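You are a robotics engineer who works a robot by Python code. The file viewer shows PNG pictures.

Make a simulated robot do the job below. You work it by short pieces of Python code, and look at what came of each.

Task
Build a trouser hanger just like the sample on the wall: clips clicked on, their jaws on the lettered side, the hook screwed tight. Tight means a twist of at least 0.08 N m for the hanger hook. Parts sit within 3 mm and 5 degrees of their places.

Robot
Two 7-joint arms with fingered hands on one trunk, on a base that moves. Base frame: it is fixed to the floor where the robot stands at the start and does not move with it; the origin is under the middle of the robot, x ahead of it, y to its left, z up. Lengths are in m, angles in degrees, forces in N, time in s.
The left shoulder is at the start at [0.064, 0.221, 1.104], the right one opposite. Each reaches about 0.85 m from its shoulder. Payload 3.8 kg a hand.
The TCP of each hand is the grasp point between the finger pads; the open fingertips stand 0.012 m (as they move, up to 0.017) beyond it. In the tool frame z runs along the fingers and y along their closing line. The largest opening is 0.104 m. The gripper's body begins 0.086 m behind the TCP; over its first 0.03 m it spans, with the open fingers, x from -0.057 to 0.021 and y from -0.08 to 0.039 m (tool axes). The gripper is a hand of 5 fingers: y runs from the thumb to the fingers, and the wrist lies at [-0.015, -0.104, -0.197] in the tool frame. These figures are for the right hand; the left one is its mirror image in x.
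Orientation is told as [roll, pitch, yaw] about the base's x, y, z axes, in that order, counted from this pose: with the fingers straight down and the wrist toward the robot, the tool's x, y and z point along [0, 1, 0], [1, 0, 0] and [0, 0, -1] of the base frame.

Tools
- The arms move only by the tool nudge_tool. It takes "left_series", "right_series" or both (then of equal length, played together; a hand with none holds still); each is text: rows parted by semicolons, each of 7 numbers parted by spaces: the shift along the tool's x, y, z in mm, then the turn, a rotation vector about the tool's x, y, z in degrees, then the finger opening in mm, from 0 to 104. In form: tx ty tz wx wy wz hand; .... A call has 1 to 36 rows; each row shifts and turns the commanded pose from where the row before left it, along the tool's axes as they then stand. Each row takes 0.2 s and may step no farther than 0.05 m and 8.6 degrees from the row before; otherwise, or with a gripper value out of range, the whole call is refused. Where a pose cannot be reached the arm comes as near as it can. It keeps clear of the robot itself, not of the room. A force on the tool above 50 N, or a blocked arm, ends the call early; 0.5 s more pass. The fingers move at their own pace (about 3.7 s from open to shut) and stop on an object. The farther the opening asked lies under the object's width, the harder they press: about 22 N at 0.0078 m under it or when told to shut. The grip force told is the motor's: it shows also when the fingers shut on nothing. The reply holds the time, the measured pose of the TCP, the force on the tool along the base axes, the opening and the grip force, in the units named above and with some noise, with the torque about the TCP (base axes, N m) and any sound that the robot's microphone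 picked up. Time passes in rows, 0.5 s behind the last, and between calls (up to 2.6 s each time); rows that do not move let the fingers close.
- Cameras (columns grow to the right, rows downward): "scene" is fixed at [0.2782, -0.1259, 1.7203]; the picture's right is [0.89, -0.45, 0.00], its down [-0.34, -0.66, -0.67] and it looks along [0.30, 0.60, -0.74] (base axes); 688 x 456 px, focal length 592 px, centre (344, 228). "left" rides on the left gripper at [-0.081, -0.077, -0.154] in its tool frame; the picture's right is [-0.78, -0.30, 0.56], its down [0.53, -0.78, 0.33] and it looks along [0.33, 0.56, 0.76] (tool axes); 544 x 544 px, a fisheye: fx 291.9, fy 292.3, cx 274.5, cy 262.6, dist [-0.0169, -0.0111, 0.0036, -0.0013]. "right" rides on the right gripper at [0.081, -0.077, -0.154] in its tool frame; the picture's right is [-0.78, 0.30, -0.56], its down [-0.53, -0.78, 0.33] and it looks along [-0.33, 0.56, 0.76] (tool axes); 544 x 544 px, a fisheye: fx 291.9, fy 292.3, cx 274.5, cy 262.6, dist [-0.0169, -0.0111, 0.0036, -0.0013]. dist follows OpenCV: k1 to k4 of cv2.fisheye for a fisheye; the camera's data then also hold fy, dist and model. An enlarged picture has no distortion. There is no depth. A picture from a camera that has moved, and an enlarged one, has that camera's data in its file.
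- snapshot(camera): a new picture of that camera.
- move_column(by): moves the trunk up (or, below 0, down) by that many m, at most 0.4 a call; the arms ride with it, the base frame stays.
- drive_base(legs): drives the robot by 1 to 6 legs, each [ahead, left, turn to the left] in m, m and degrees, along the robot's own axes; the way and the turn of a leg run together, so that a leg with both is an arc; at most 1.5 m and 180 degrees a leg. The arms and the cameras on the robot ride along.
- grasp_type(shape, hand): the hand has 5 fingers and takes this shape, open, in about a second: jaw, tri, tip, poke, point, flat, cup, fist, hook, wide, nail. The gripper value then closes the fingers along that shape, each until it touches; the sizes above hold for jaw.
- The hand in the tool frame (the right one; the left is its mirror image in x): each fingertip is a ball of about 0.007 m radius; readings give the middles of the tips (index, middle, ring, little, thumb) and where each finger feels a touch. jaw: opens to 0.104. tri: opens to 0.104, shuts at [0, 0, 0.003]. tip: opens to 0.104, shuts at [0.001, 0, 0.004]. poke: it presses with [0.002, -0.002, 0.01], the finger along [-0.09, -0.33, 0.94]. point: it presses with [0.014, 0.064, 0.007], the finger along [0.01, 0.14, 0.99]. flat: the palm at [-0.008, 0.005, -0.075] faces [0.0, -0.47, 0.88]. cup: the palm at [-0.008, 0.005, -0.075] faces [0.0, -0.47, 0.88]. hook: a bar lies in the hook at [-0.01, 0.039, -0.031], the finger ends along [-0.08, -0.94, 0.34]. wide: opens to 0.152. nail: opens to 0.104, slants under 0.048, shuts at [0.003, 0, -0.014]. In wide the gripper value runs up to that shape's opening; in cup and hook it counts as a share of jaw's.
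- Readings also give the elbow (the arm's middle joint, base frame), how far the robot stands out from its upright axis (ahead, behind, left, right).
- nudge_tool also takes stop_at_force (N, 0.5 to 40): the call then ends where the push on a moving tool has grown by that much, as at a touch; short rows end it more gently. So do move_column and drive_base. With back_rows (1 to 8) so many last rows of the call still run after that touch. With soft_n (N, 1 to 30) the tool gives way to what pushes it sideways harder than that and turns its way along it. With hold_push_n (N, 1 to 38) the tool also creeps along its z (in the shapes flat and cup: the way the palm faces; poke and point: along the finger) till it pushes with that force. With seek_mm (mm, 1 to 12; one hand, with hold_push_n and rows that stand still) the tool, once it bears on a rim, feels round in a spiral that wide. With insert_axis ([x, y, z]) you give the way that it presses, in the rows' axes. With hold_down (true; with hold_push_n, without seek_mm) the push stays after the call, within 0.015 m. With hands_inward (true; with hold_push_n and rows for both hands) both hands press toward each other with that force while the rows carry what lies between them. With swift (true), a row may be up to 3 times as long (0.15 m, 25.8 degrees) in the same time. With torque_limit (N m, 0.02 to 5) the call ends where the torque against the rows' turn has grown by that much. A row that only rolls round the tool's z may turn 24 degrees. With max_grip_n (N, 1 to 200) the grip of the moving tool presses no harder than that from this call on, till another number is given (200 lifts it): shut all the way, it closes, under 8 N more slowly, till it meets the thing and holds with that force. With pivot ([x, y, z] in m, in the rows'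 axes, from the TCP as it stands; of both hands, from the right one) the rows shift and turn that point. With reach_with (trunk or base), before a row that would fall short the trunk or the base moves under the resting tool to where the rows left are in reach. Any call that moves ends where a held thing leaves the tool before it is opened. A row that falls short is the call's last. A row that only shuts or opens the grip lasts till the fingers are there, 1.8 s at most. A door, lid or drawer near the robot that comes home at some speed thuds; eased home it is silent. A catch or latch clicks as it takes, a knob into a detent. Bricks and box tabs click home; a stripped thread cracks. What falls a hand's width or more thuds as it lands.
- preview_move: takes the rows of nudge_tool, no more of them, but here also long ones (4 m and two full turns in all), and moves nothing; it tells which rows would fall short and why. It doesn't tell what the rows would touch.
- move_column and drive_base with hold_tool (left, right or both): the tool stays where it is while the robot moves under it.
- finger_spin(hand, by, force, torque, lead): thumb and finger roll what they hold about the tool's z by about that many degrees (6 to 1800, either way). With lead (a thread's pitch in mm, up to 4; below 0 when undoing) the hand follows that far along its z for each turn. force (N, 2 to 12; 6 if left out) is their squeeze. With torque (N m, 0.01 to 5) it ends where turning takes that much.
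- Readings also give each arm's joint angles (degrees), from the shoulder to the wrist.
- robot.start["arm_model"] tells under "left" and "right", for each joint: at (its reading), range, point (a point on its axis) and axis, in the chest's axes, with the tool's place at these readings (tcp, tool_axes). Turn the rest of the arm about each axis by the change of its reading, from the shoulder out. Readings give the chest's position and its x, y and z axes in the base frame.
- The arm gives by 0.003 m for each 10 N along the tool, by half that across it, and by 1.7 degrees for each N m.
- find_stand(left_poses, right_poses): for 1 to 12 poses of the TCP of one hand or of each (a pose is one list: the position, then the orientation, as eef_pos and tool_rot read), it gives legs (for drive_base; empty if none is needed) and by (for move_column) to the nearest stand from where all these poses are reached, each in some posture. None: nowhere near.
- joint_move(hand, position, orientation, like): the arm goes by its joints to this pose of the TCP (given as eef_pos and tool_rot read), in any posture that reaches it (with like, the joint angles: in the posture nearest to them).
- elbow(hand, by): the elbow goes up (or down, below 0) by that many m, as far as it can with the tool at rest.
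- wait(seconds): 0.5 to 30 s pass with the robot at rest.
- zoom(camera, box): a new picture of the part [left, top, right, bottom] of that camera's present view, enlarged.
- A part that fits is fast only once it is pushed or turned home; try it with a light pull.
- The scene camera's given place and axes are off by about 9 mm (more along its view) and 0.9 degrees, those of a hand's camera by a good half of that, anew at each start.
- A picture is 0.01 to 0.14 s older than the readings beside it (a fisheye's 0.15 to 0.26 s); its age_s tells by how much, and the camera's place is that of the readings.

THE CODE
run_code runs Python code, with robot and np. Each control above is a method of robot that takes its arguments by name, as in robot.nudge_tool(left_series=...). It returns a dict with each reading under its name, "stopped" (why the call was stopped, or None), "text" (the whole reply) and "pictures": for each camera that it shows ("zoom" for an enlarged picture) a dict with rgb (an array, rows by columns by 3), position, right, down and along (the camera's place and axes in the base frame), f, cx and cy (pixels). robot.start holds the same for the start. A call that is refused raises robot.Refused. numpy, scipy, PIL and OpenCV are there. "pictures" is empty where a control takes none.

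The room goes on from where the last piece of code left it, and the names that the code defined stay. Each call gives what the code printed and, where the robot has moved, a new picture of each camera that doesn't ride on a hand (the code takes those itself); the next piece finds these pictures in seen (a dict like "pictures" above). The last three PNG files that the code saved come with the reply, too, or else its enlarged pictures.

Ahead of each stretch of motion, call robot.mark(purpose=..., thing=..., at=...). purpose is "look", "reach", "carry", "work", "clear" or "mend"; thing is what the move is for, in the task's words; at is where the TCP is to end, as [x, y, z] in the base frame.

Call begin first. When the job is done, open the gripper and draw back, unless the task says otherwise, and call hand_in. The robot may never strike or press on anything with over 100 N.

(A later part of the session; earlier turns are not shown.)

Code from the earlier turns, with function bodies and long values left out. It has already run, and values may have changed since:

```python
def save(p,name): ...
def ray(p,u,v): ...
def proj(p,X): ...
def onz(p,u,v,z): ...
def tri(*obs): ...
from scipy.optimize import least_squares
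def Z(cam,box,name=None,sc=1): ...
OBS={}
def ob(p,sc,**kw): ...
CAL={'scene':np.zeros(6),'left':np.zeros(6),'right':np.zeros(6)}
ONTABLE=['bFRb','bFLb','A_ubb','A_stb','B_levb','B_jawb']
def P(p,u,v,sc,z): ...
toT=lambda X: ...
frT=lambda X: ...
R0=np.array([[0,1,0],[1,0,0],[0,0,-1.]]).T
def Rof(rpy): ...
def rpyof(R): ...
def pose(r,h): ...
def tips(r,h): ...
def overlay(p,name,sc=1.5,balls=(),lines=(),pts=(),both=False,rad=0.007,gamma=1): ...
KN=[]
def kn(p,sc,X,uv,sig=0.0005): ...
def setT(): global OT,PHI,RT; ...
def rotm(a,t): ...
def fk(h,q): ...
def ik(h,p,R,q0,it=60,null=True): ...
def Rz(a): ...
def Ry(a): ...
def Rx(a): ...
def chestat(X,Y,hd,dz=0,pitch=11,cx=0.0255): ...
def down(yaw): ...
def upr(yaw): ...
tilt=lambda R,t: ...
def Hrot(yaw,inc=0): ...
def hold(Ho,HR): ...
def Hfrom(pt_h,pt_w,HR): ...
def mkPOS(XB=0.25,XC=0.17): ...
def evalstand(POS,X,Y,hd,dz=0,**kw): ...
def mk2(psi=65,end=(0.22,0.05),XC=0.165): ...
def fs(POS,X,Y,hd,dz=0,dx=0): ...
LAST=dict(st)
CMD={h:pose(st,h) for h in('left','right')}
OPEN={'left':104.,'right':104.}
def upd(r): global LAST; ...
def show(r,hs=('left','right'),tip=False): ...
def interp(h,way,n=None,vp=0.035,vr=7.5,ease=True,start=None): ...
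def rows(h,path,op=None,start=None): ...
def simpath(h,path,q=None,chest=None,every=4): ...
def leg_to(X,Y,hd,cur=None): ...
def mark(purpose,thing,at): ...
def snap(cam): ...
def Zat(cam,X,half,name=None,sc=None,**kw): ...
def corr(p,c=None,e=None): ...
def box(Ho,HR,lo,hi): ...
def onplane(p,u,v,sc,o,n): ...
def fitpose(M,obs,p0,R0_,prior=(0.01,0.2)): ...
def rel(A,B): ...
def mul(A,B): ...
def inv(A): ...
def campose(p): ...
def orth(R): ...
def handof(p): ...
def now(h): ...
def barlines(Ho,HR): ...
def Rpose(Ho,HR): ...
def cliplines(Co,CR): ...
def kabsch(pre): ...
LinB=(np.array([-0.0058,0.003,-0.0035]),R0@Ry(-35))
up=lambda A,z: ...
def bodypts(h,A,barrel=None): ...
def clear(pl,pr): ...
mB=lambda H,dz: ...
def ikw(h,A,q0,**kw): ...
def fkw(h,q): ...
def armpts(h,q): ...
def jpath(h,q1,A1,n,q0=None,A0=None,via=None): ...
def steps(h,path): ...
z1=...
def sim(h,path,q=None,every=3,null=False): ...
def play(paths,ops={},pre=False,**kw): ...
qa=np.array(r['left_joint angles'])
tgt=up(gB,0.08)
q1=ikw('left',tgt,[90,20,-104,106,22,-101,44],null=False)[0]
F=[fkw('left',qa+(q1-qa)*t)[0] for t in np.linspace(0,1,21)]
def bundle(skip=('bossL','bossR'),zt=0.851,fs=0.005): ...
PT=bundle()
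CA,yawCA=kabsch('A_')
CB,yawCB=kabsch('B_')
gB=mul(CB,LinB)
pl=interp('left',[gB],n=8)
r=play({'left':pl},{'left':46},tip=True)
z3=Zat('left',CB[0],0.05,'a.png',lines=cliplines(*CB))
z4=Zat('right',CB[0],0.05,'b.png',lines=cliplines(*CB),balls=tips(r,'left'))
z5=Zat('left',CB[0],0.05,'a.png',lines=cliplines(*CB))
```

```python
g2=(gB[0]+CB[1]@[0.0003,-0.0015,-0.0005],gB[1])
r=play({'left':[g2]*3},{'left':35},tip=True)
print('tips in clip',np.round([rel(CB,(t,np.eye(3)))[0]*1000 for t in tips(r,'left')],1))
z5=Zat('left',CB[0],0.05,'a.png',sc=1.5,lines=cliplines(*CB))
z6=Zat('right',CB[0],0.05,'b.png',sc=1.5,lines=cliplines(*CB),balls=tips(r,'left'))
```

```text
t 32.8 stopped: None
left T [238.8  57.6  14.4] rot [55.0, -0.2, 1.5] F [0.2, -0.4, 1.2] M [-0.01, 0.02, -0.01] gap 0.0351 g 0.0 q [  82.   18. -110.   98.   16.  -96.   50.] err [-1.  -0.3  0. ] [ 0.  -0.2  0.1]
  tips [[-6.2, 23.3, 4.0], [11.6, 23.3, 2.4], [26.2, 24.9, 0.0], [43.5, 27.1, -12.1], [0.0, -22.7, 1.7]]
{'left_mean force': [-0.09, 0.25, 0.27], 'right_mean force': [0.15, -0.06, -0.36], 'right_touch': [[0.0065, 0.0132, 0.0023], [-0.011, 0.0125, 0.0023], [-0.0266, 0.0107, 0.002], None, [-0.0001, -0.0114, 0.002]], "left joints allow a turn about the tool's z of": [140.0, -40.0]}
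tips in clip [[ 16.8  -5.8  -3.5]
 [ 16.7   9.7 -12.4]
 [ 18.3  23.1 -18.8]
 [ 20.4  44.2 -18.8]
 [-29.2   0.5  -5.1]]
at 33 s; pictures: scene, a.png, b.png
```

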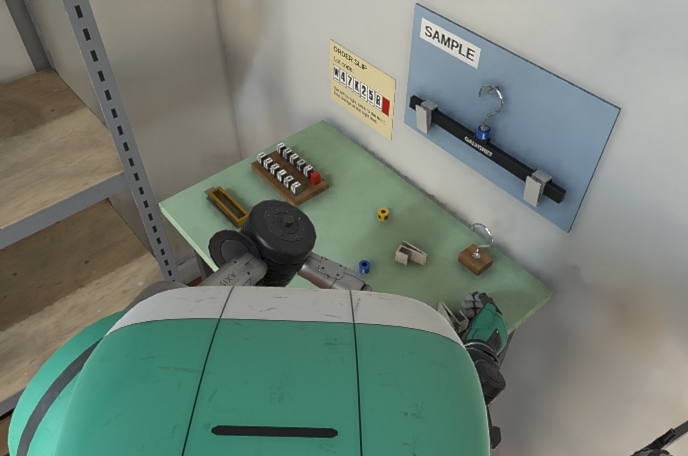

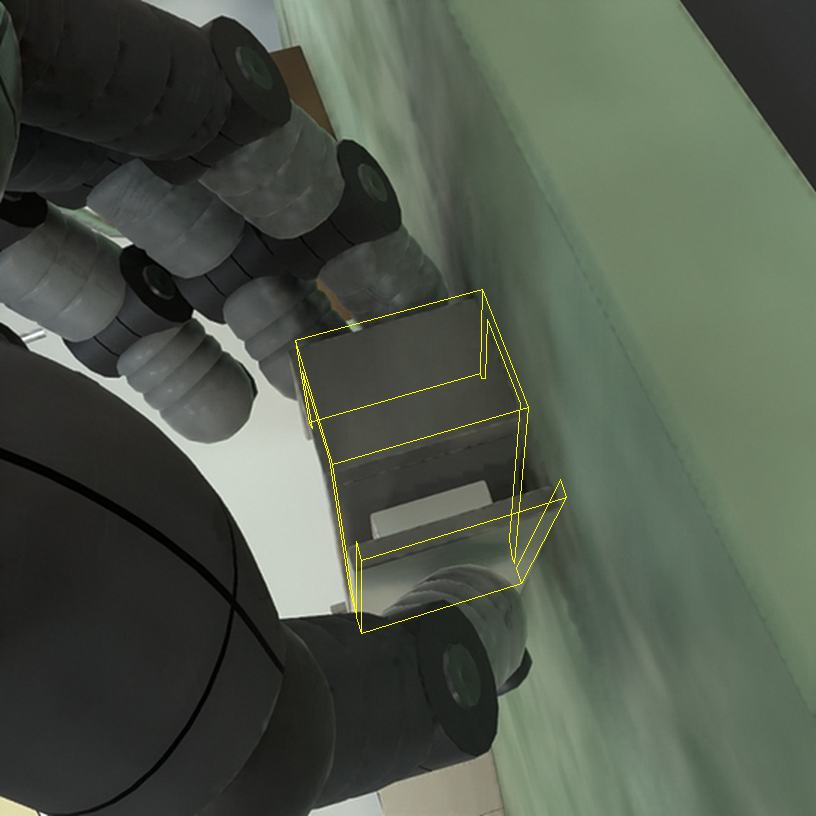

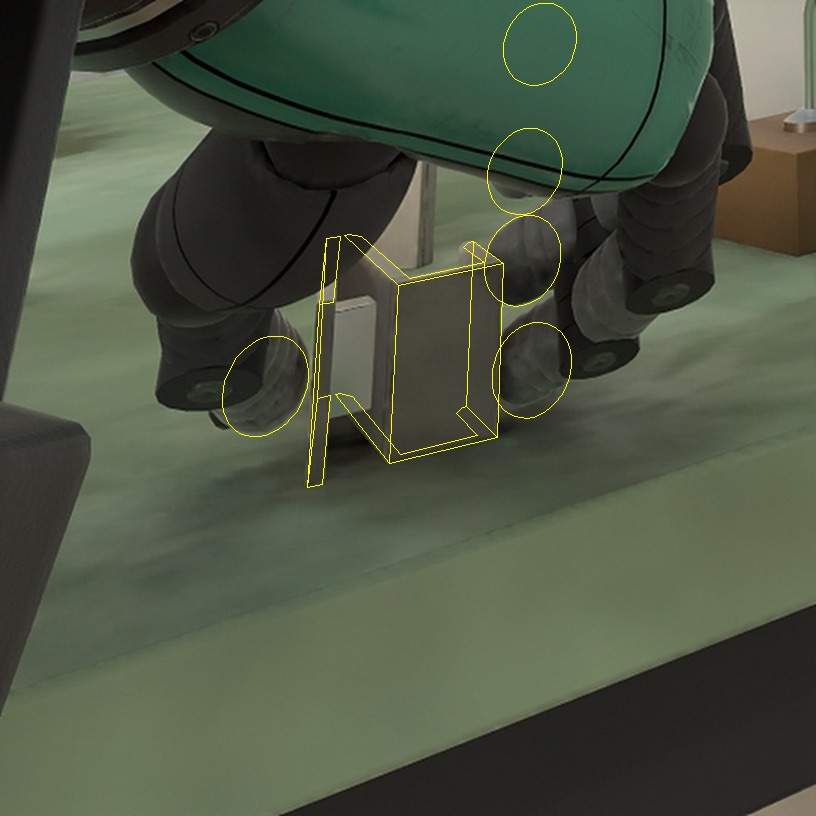

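```python
r=play({'left':[g2]*4},{'left':20},tip=True)
mark('carry','clip',up(g2,0.07)[0])
pl=interp('left',[up(g2,0.07)],n=6); pl+=[pl[-1]]*2
r=play({'left':pl},tip=True)
Cn=mul(now('left'),rel(g2,CB))
z5=Zat('left',Cn[0],0.045,'a.png',lines=cliplines(*Cn),gamma=0.7)
z6=Zat('right',Cn[0],0.05,'b.png',lines=cliplines(*Cn),gamma=0.7)
z7=Zat('scene',Cn[0],0.06,'c.png',lines=cliplines(*Cn),gamma=0.7)
```

```text
t 34.7 stopped: None
left T [238.8  57.6  14.5] rot [55.0, -0.2, 1.5] F [-0.6, -0.5, 0.6] M [0.0, 0.03, -0.01] gap 0.0256 g 16.3 q [  82.   18. -110.   98.   16.  -96.   51.] err [-1.  -0.3  0.1] [ 0.  -0.2  0.1]
  tips [[-5.9, 19.8, 3.6], [10.8, 21.3, 3.4], [26.9, 13.7, -0.3], [43.1, 17.0, -12.6], [0.0, -21.0, 3.2]]
{'left_mean force': [0.04, -0.06, 0.02], 'left_touch': [[-0.0057, 0.0144, 0.0034], [0.0112, 0.015, 0.0033], None, None, [-0.0002, -0.0152, 0.001]], 'right_mean force': [0.22, -0.18, -0.66], 'right_touch': [[0.0055, 0.0135, 0.0031], [-0.0097, 0.0125, 0.0023], [-0.0267, 0.0119, 0.0004], None, [-0.0003, -0.0107, 0.0016]], "left joints allow a turn about the tool's z of": [140.0, -40.0]}
t 36.4 stopped: None
left T [239.   57.7  82.8] rot [55.0, -0.1, 1.5] F [-0.1, -0.4, -0.2] M [0.06, -0.03, -0.03] gap 0.025 g 14.0 q [  88.   20. -105.  105.   21. -100.   46.] err [-0.8 -0.2 -1.6] [ 0.  -0.1  0.1]
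  tips [[-5.9, 19.8, 3.6], [10.8, 21.3, 3.4], [26.9, 13.7, -0.3], [43.1, 17.0, -12.6], [0.0, -21.0, 3.2]]
{'left_mean force': [0.29, -0.21, 0.29], 'left_touch': [[-0.0063, 0.0155, 0.0037], [0.0117, 0.0161, 0.0034], None, None, [-0.0002, -0.0152, 0.0022]], 'right_mean force': [0.67, 0.1, -0.11], 'right_touch': [[0.0057, 0.013, 0.0027], [-0.0104, 0.0125, 0.0033], [-0.0272, 0.0113, 0.0013], None, [-0.0003, -0.0114, 0.0018]], "left joints allow a turn about the tool's z of": [150.0, -30.0]}
at 36 s; pictures: scene, a.png, b.png, c.png
```

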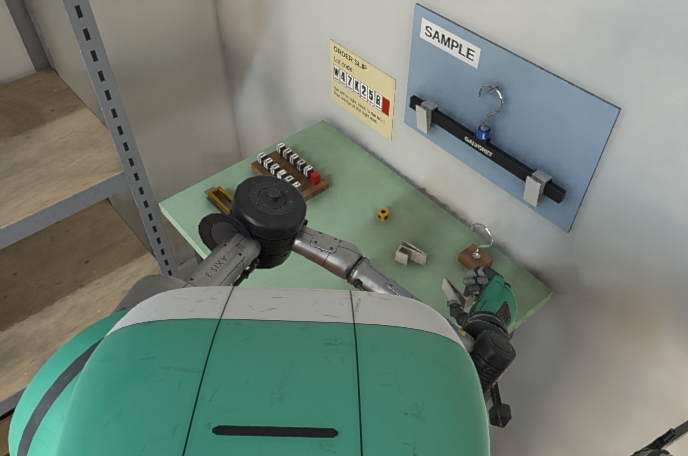

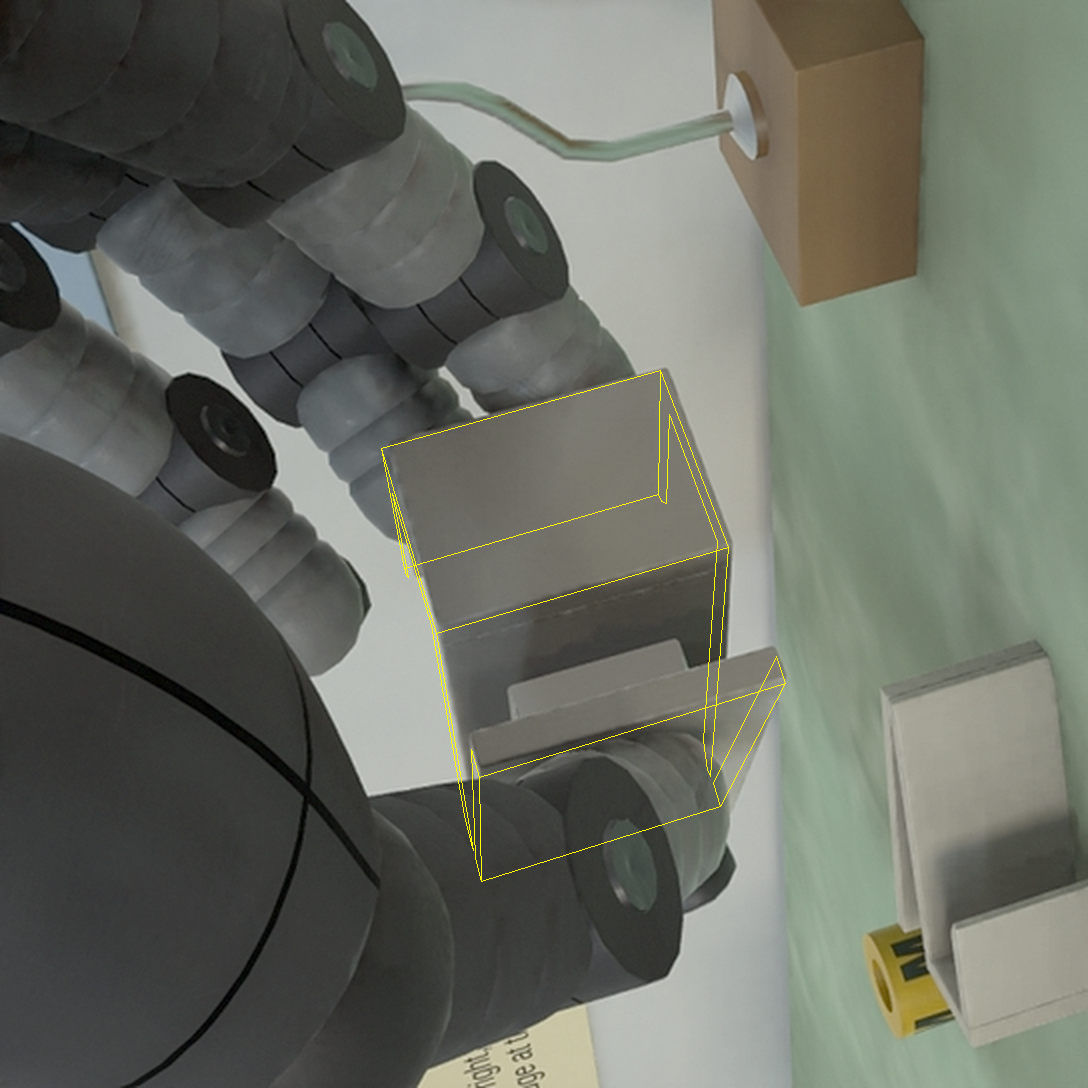

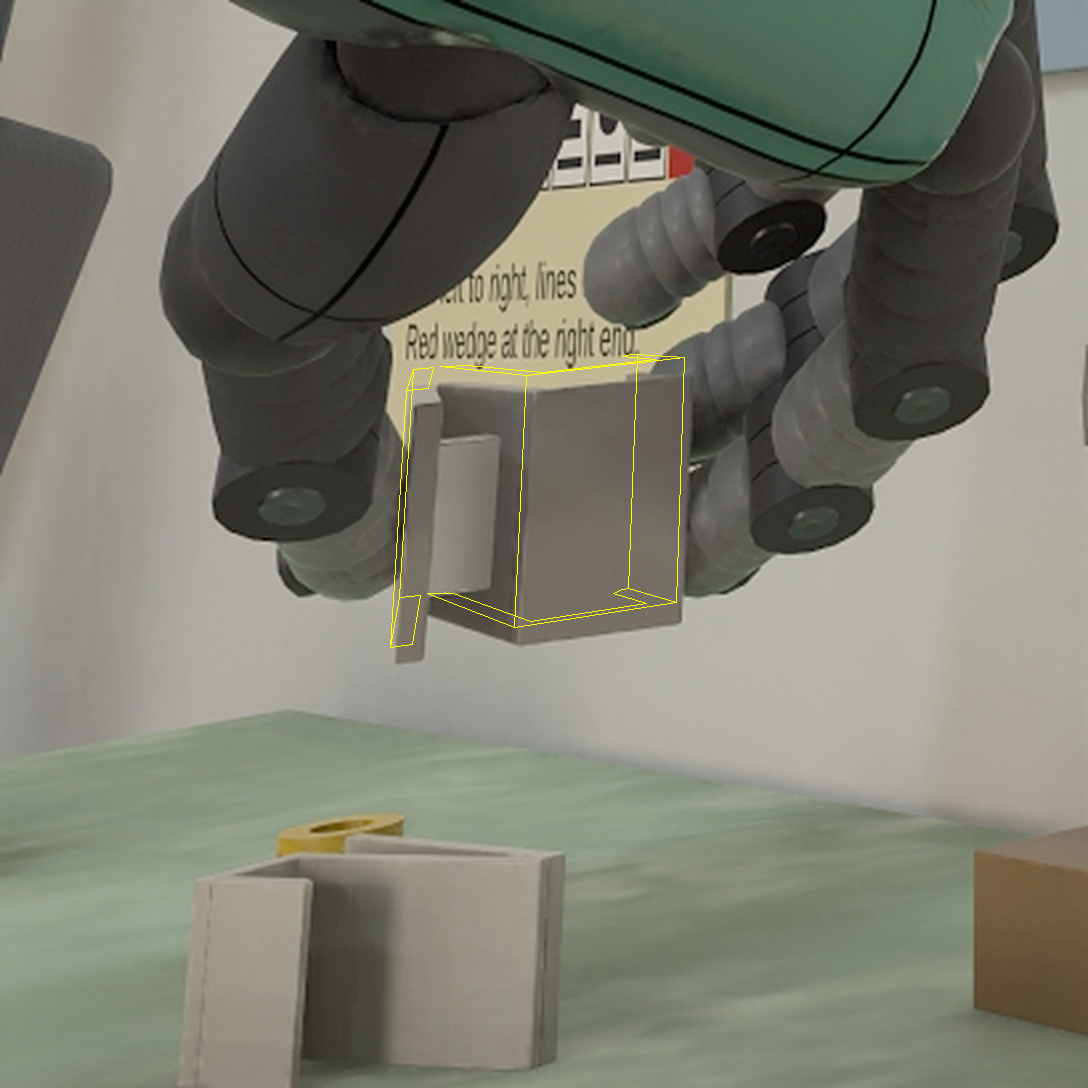

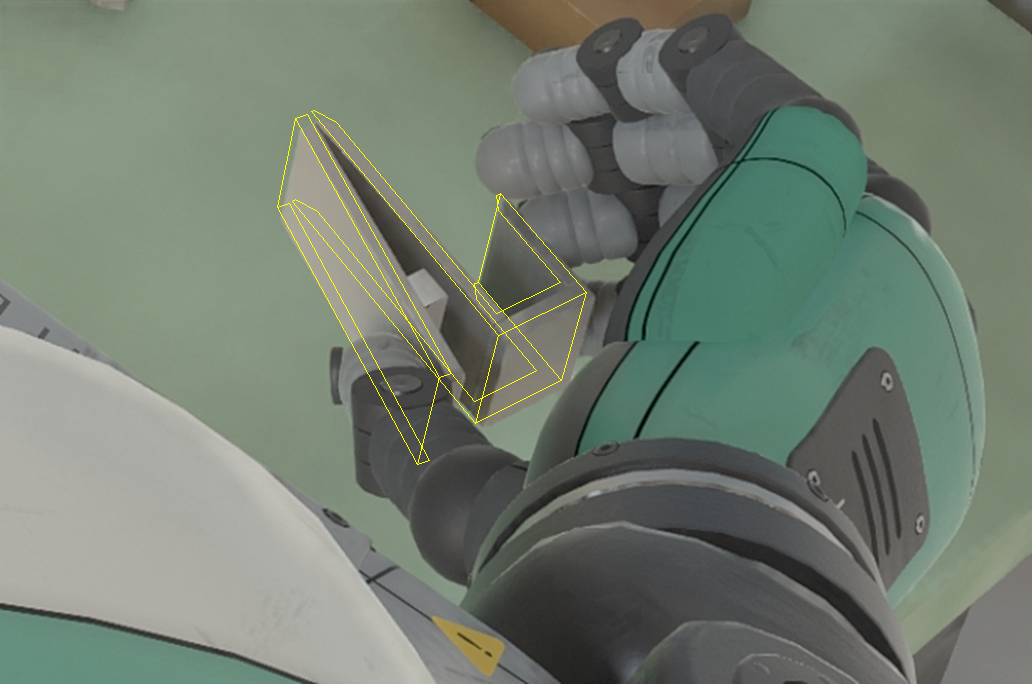

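```python
r=play({'left':[CMD['left']]*2},{'left':24.5},tip=True)
z5=Zat('left',Cn[0],0.045,'a.png',sc=1.5,lines=cliplines(*Cn),gamma=0.7)
z6=Zat('right',Cn[0],0.05,'b.png',sc=1.5,lines=cliplines(*Cn),gamma=0.7)
z7=Zat('scene',Cn[0],0.05,'c.png',lines=cliplines(*Cn),gamma=0.7)
```

```text
t 37.0 stopped: None
left T [239.   57.6  82.6] rot [55.0, -0.1, 1.5] F [-0.5, 0.7, 0.2] M [0.07, -0.03, 0.0] gap 0.0257 g 0.2 q [  88.   20. -105.  105.   21. -100.   46.] err [-0.8 -0.3 -1.8] [ 0.  -0.1  0.1]
  tips [[-5.2, 20.7, 4.1], [11.1, 20.7, 4.7], [26.9, 13.7, -0.3], [43.1, 17.0, -12.6], [0.5, -22.3, 2.7]]
{'left_mean force': [-0.13, 0.15, -0.14], 'left_touch': [[-0.0055, 0.0148, 0.0035], [0.0103, 0.0153, 0.0041], None, None, [-0.0004, -0.0167, 0.0025]], 'right_mean force': [0.16, -0.25, -0.63], 'right_touch': [[0.0067, 0.0134, 0.0025], [-0.0117, 0.0114, 0.003], [-0.0279, 0.011, 0.0011], None, [-0.0001, -0.0111, 0.0016]], "left joints allow a turn about the tool's z of": [150.0, -30.0]}
at 37 s; pictures: scene, a.png, b.png, c.png
```

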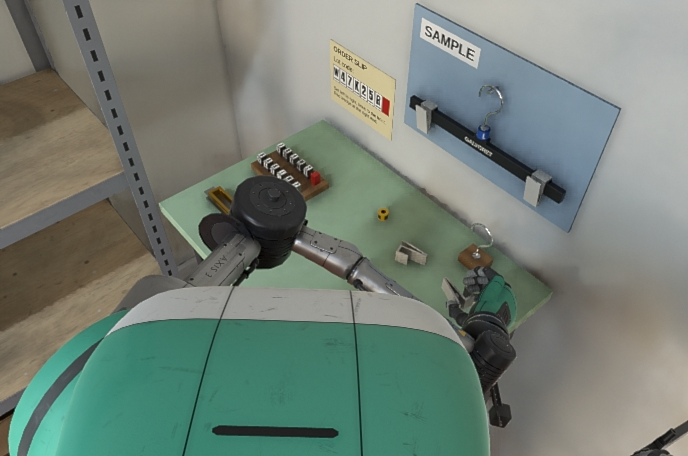

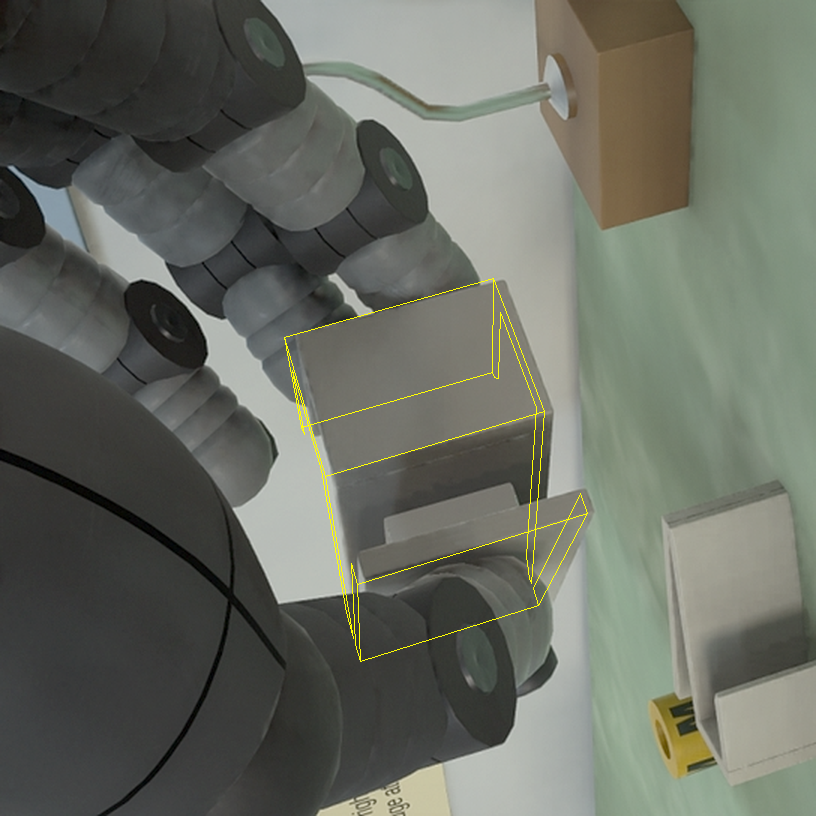

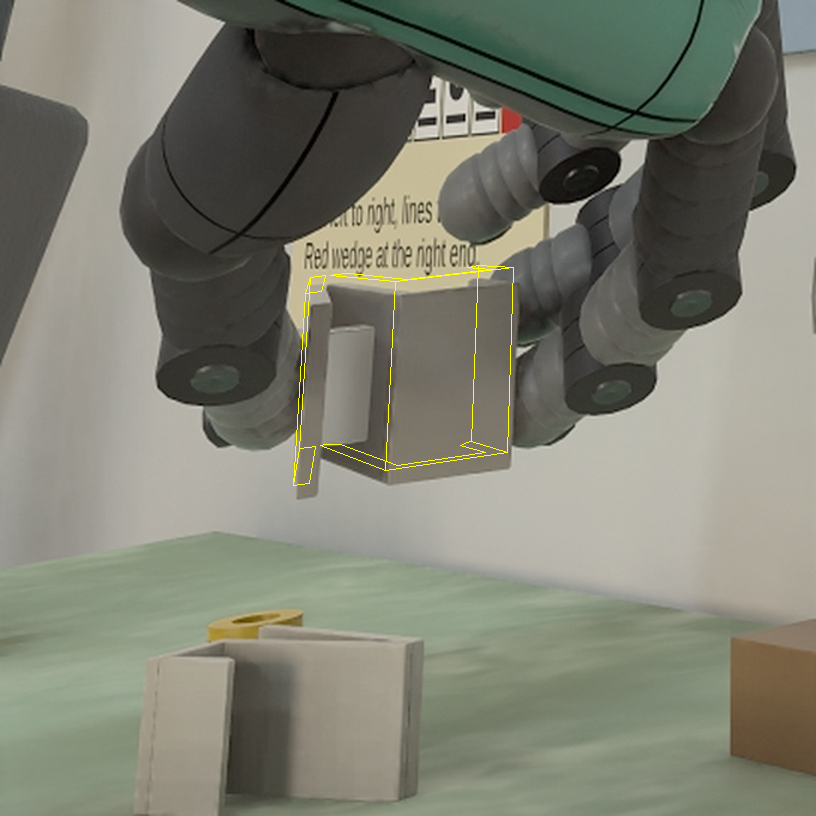

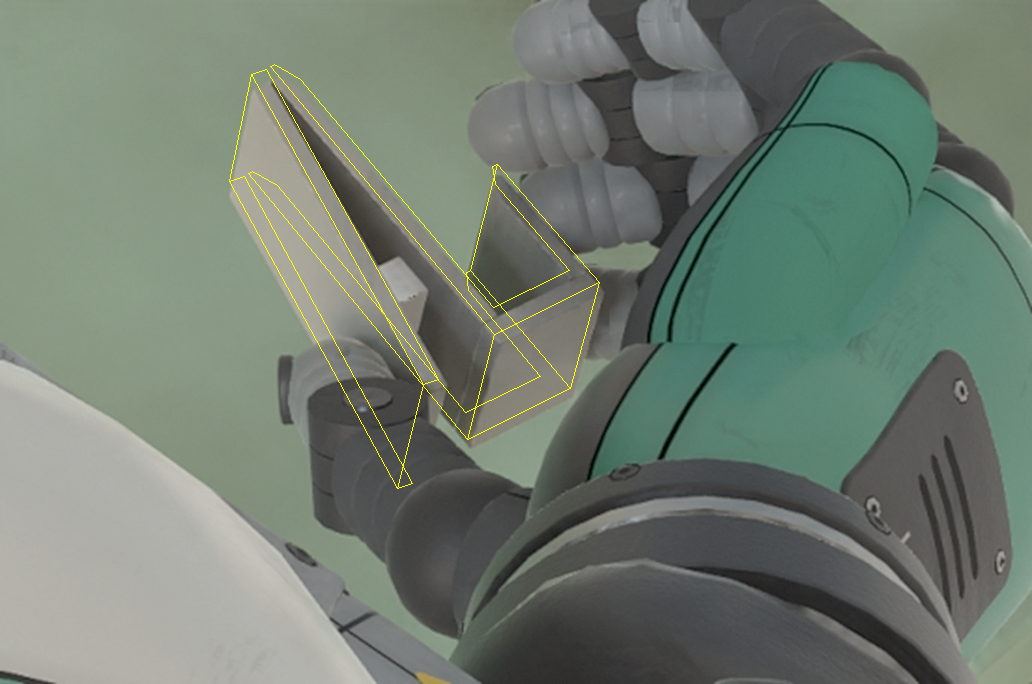

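```python
mark('mend','clip',g2[0])
g3=up(g2,0.0012)
pl=[CMD['left']]+interp('left',[g3],n=7)+[g3]
r=play({'left':pl},{'left':20})
r=play({'left':[g3]*3},{'left':42})
r=upd(robot.grasp_type(shape='tri',hand='left')); show(r,('left',),True); OPEN['left']=r['left_finger_gap']*1000
z5=Zat('left',CB[0]+[0,0,0.02],0.08,'a.png',sc=1.5,lines=cliplines(*CB),gamma=0.7)
z6=Zat('right',CB[0]+[0,0,0.02],0.08,'b.png',sc=1.5,lines=cliplines(*CB),gamma=0.7)
z7=Zat('scene',CB[0]+[0,0,0.02],0.07,'c.png',lines=cliplines(*CB),gamma=0.7)
```

```text
t 39.2 stopped: None
left T [240.   56.9  14.1] rot [55.0, -0.1, 1.5] F [0.6, -0.3, 1.2] M [0.01, -0.01, 0.03] gap 0.0249 g 14.5 q [  82.   18. -110.   98.   16.  -96.   51.] err [ 0.3 -0.7 -1.5] [ 0.  -0.1  0.1]
{'left_touch': [[-0.0055, 0.0152, 0.0039], [0.0109, 0.0164, 0.0027], None, None, [0.0001, -0.0141, 0.0022]], 'right_touch': [[0.0068, 0.0126, 0.0028], [-0.0102, 0.012, 0.0026], [-0.0269, 0.0105, 0.0006], None, [0.0003, -0.0115, 0.0022]], "left joints allow a turn about the tool's z of": [140.0, -40.0]}
t 41.0 stopped: None
left T [240.   57.   13.8] rot [55.0, 0.0, 1.4] F [-0.1, -0.1, 0.2] M [0.01, 0.03, -0.01] gap 0.0417 g 0.1 q [  82.   18. -110.   98.   16.  -96.   51.] err [ 0.3 -0.6 -1.8] [ 0.  0. -0.]
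{'left_mean force': [-0.1, -0.08, 0.46], 'right_mean force': [-0.11, -0.02, -0.46], 'right_touch': [[0.0069, 0.0134, 0.0033], [-0.0103, 0.012, 0.0027], [-0.0272, 0.0102, 0.0007], None, [-0.0002, -0.0119, 0.0015]], "left joints allow a turn about the tool's z of": [140.0, -40.0]}
t 41.9 stopped: None
left T [240.   57.   13.9] rot [55.0, -0.1, 1.5] F [0.1, -1.5, 0.8] M [-0.02, -0.01, 0.06] gap 0.0951 g 0.2 q [  82.   18. -110.   98.   16.  -96.   51.] err [ 0.3 -0.6 -1.7] [ 0.  -0.1  0.1]
  tips [[-7.5, 56.4, 2.9], [9.1, 57.7, 3.6], [25.1, -6.5, -52.8], [35.4, -8.3, -55.9], [0.0, -57.8, 2.7]]
{'right_touch': [[0.0072, 0.0129, 0.0037], [-0.0101, 0.012, 0.003], [-0.0273, 0.01, 0.001], None, [-0.0005, -0.0127, 0.0019]]}
at 45 s; pictures: scene, a.png, b.png, c.png
```

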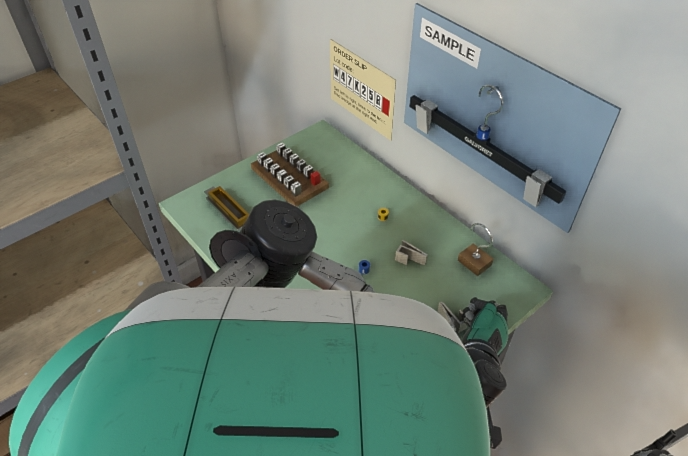

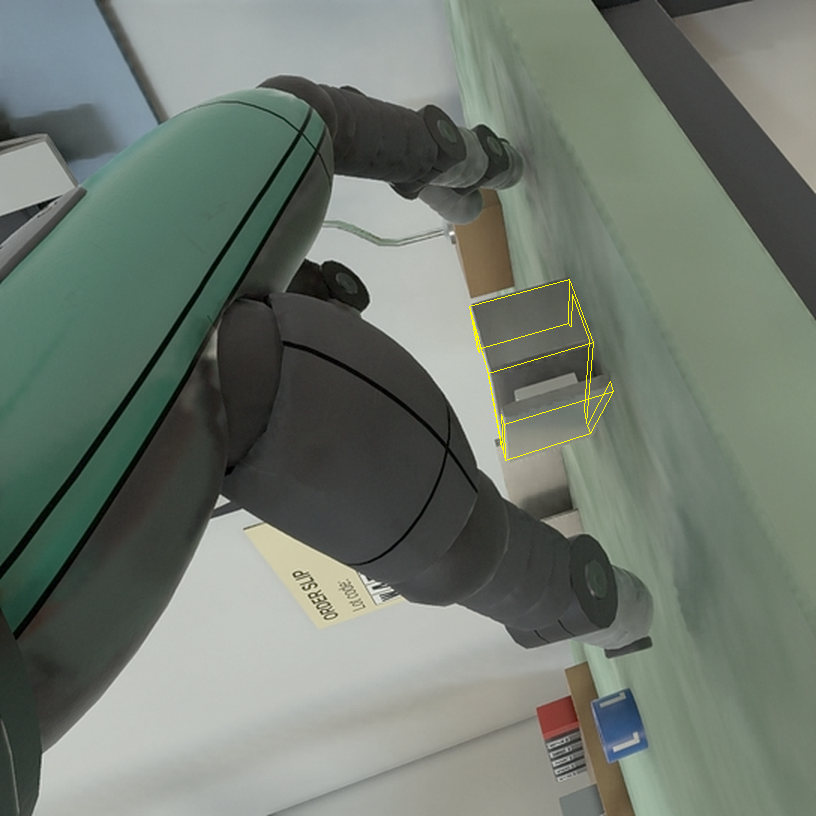

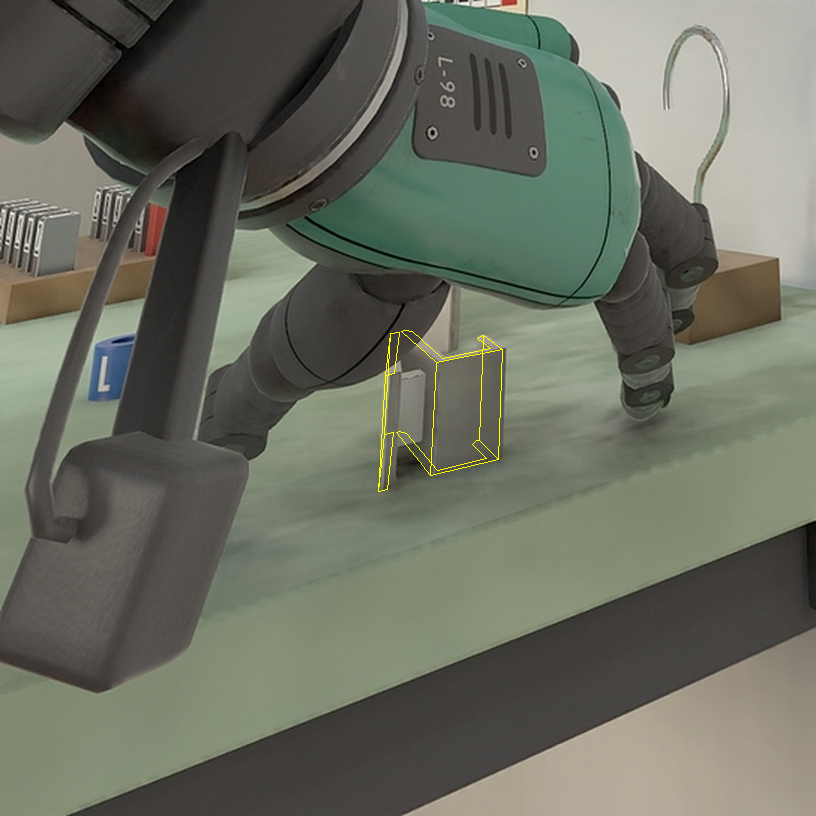

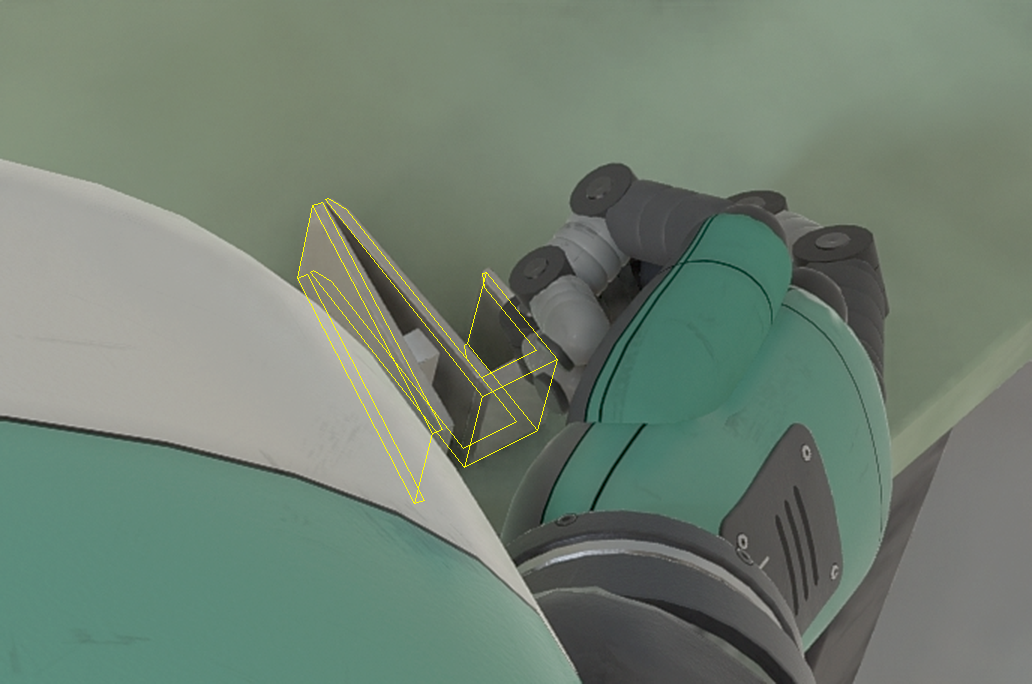

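```python
L=now('left'); inT=lambda X: np.round(L[1].T@(X-L[0])*1000,1)
for x in (0.017,0.02): print('ring PIP',inT(onplane(z5,343,283,1.5,L[0]+L[1][:,0]*x,L[1][:,0])))
for x in (0.042,0.047,0.052): print('little PIP',inT(onplane(z7,599,187,1.5,L[0]+L[1][:,0]*x,L[1][:,0])),'DIP',inT(onplane(z7,535,268,1.5,L[0]+L[1][:,0]*x,L[1][:,0])))
Xk=L[0]+L[1]@[0.03,0.005,-0.035]
z5=Zat('left',Xk,0.04,'a.png',sc=1.5,gamma=0.6,balls=tips(LAST,'left')[2:4])
z7=Zat('scene',Xk,0.045,'c.png',gamma=0.6,balls=tips(LAST,'left')[2:4])
print(play({'left':[CMD['left']]},pre=True)['text'][:0])
```

```text
ring PIP [ 17.   19.2 -42.8]
ring PIP [ 20.   22.1 -39.5]
little PIP [ 42.   24.9 -26.1] DIP [ 42.   -3.1 -43.5]
little PIP [ 47.   19.5 -35.3] DIP [ 47.   -8.2 -52.5]
little PIP [ 52.   14.1 -44.4] DIP [ 52.  -13.3 -61.4]
1 rows: every row is in reach
left fingertips at the last pose, as now bent (base frame): [[0.768, 0.287, 0.858], [0.769, 0.298, 0.872], [0.704, 0.257, 0.918], [0.703, 0.258, 0.931], [0.651, 0.287, 0.866]]
at 49 s; pictures: scene, a.png, c.png
```

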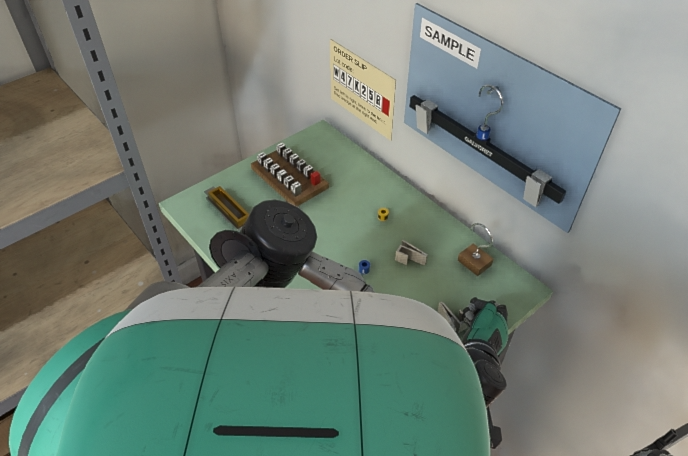

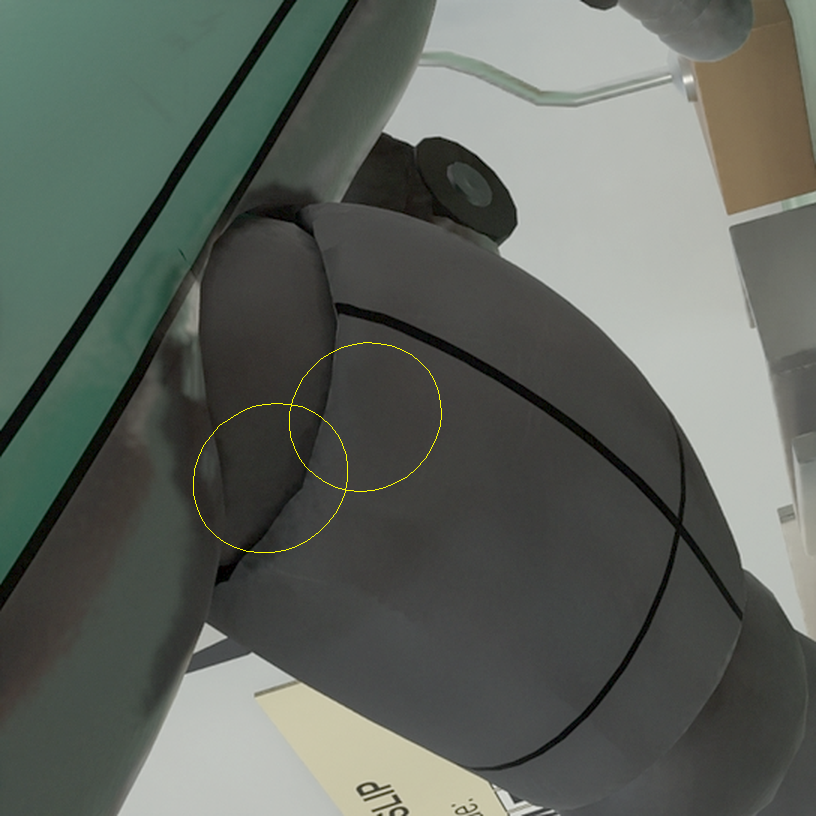

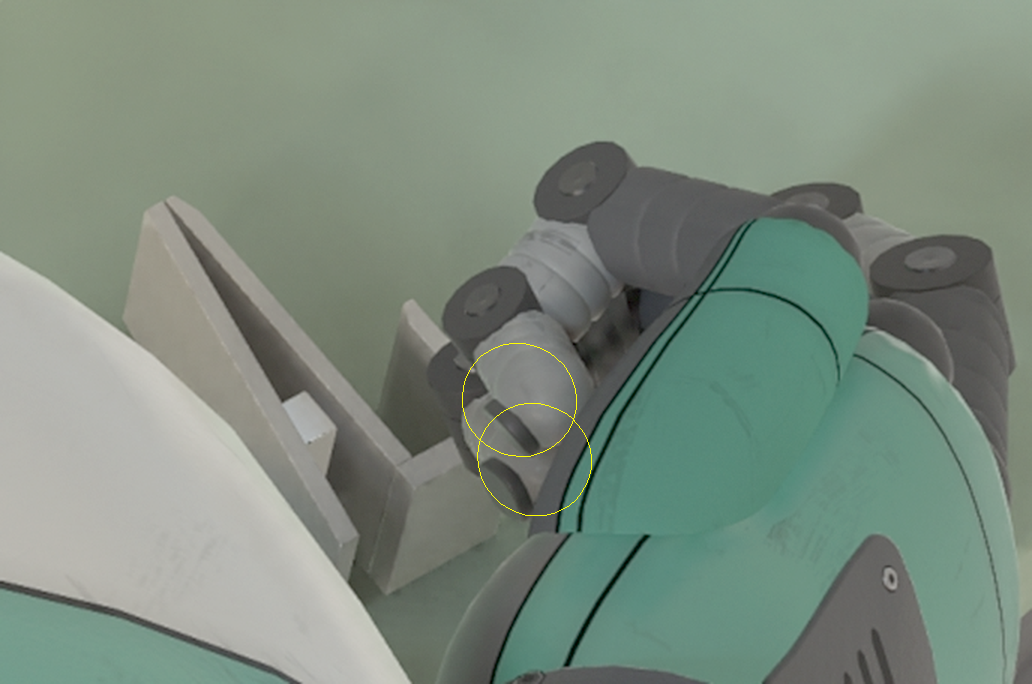

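```python
CMD['left']=now('left'); CB=(CB[0]+CB[1]@[0.0007,0,0],CB[1])
LinB=(np.array([-0.0058,0.0024,-0.0045]),R0@Ry(-25)); gB=mul(CB,LinB)
pl=interp('left',[up(gB,0.002)],n=6)+[up(gB,0.001)]+[gB]*4; clear(pl,[CMD['right']])
mark('reach','clip',gB[0])
r=play({'left':pl},{'left':35},tip=True)
print('tips in clip',np.round([rel(CB,(t,np.eye(3)))[0]*1000 for t in tips(r,'left')],1))
z5=Zat('left',CB[0],0.05,'a.png',sc=1.5,lines=cliplines(*CB),gamma=0.7)
z6=Zat('right',CB[0],0.05,'b.png',sc=1.5,lines=cliplines(*CB),balls=tips(r,'left'),gamma=0.7)
```

```text
hands [67 64 61 59 58 58 58 59 59 59 59]
L-table [34 32 31 29 28 27 26 25 25 25 25]
R-table [58 58 58 58 58 58 58 58 58 58 58]
t 53.4 stopped: None
left T [238.5  58.2  16.1] rot [64.6, 0.0, 1.6] F [-0.3, -0.6, 0.0] M [-0.01, 0.03, -0.02] gap 0.0353 g 0.1 q [  82.   12. -114.   94.   12. -102.   48.] err [-1.8 -0.3  0.8] [-0.4 -0.   0.2]
  tips [[-8.7, 24.9, 3.7], [8.9, 24.6, 3.4], [24.3, -6.2, -55.1], [36.5, -8.5, -62.0], [0.8, -25.8, 2.1]]
{'left_mean force': [0.33, 0.19, -0.14], 'right_mean force': [0.42, -0.1, -0.7], 'right_touch': [[0.0068, 0.0136, 0.0031], [-0.0096, 0.0119, 0.0032], [-0.028, 0.0108, -0.0004], None, [-0.0005, -0.0115, 0.0018]], "left joints allow a turn about the tool's z of": [130.0, -30.0]}
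tips in clip [[ 17.3  -6.2  -3.9]
 [ 17.    9.8 -11.2]
 [-13.7  48.8  35.2]
 [-16.   62.8  36.2]
 [-33.4   3.1  -6.4]]
at 53 s; pictures: scene, a.png, b.png
```

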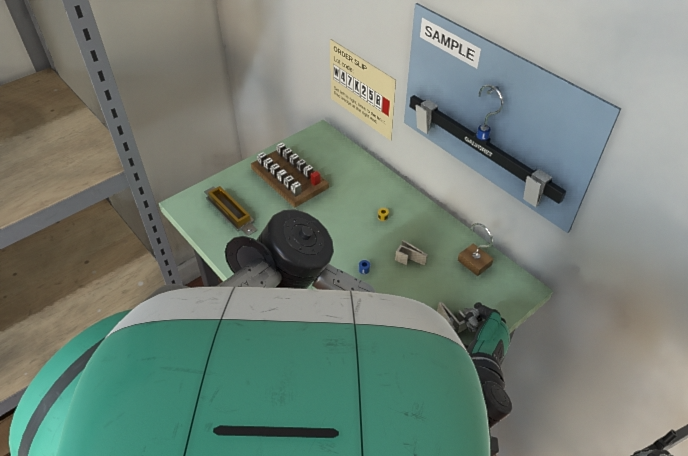

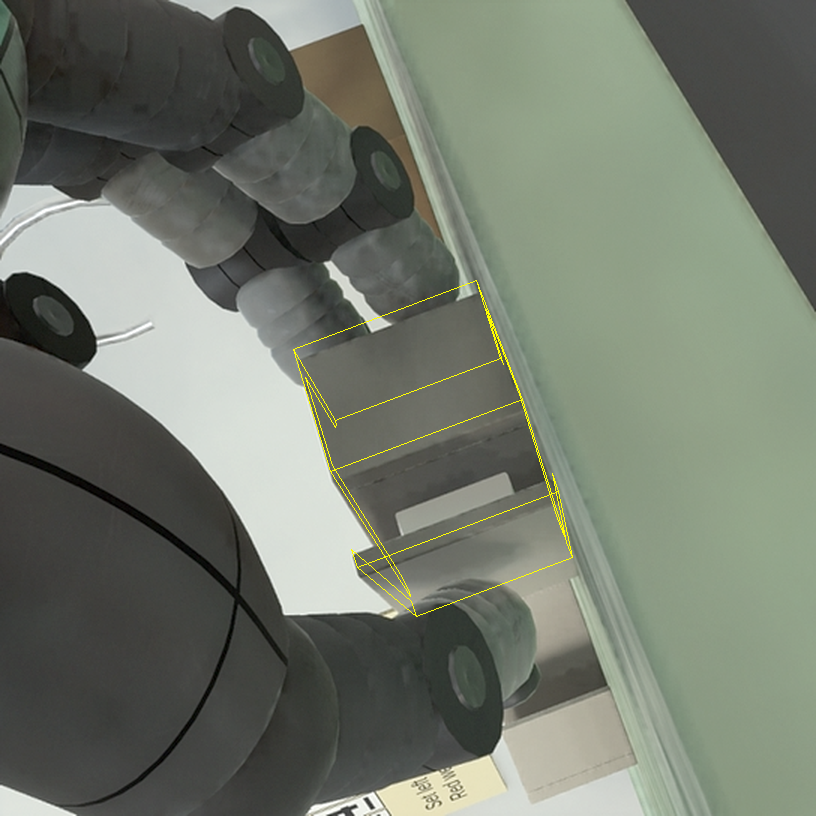

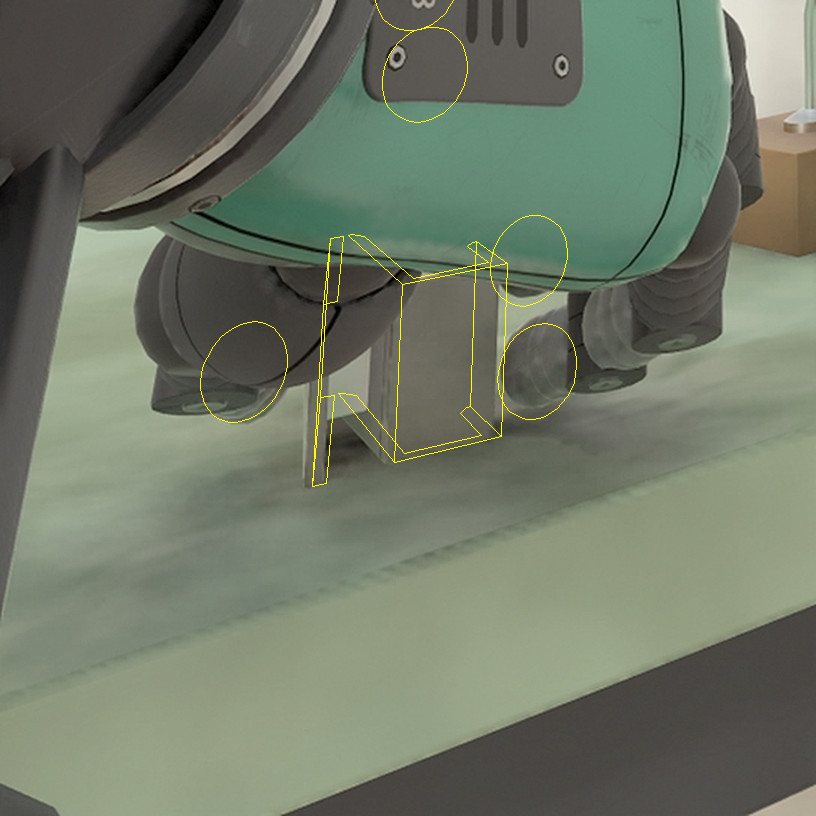

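```python
r=play({'left':[gB]*4},{'left':16},tip=True)
CinL=rel(now('left'),(CB[0]-CB[1]@[0.0015,0,0],CB[1]))
mark('carry','clip',up(gB,0.07)[0])
pl=interp('left',[up(gB,0.07)],n=6); pl+=[pl[-1]]*2
r=play({'left':pl},tip=True)
Cn=mul(now('left'),CinL)
z5=Zat('left',Cn[0],0.04,'a.png',lines=cliplines(*Cn),gamma=0.7)
z6=Zat('right',Cn[0],0.04,'b.png',lines=cliplines(*Cn),gamma=0.7)
z7=Zat('scene',Cn[0],0.05,'c.png',lines=cliplines(*Cn),gamma=0.7)
```

```text
t 55.1 stopped: None
left T [238.8  58.3  15.8] rot [65.1, -0.1, 1.6] F [0.1, 0.2, 0.2] M [0.02, 0.01, -0.04] gap 0.0247 g 22.1 q [  82.   12. -114.   94.   12. -102.   48.] err [-1.6 -0.2  0.5] [ 0.1 -0.1  0.2]
  tips [[-8.7, 20.3, 2.0], [8.9, 19.7, 4.9], [23.7, -7.2, -63.6], [36.4, -8.3, -69.3], [-0.7, -19.9, 1.9]]
{'left_mean force': [0.28, -0.01, 0.0], 'left_touch': [[-0.0088, 0.0152, 0.0029], [0.0077, 0.0155, 0.0032], None, None, [-0.0014, -0.0146, 0.0016]], 'right_mean force': [0.05, 0.1, -0.55], 'right_touch': [[0.0065, 0.013, 0.0032], [-0.0099, 0.012, 0.0034], [-0.0268, 0.0104, 0.0003], None, [0.0005, -0.0125, 0.0027]], "left joints allow a turn about the tool's z of": [130.0, -30.0]}
t 56.8 stopped: None
left T [241.6  56.7  87.9] rot [65.1, -0.1, 1.6] F [0.3, -0.3, 0.5] M [-0.01, 0.0, 0.02] gap 0.0246 g 21.8 q [  89.   15. -109.  101.   17. -106.   43.] err [ 1.5 -1.1  2.6] [ 0.1 -0.1  0.2]
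  tips [[-8.7, 20.3, 2.0], [8.9, 19.7, 4.9], [25.2, -4.6, -66.2], [37.3, -5.3, -70.7], [-0.7, -19.9, 1.9]]
{'left_mean force': [-0.38, -0.02, 0.19], 'left_touch': [[-0.0082, 0.015, 0.0028], [0.0078, 0.0148, 0.0023], None, None, [-0.0012, -0.0151, 0.0018]], 'right_mean force': [-0.05, 0.25, -0.6], 'right_touch': [[0.006, 0.0132, 0.0029], [-0.0108, 0.0122, 0.0034], [-0.0267, 0.0096, -0.0009], None, [-0.0003, -0.0123, 0.0017]], "left joints allow a turn about the tool's z of": [140.0, -20.0]}
at 57 s; pictures: scene, a.png, b.png, c.png
```

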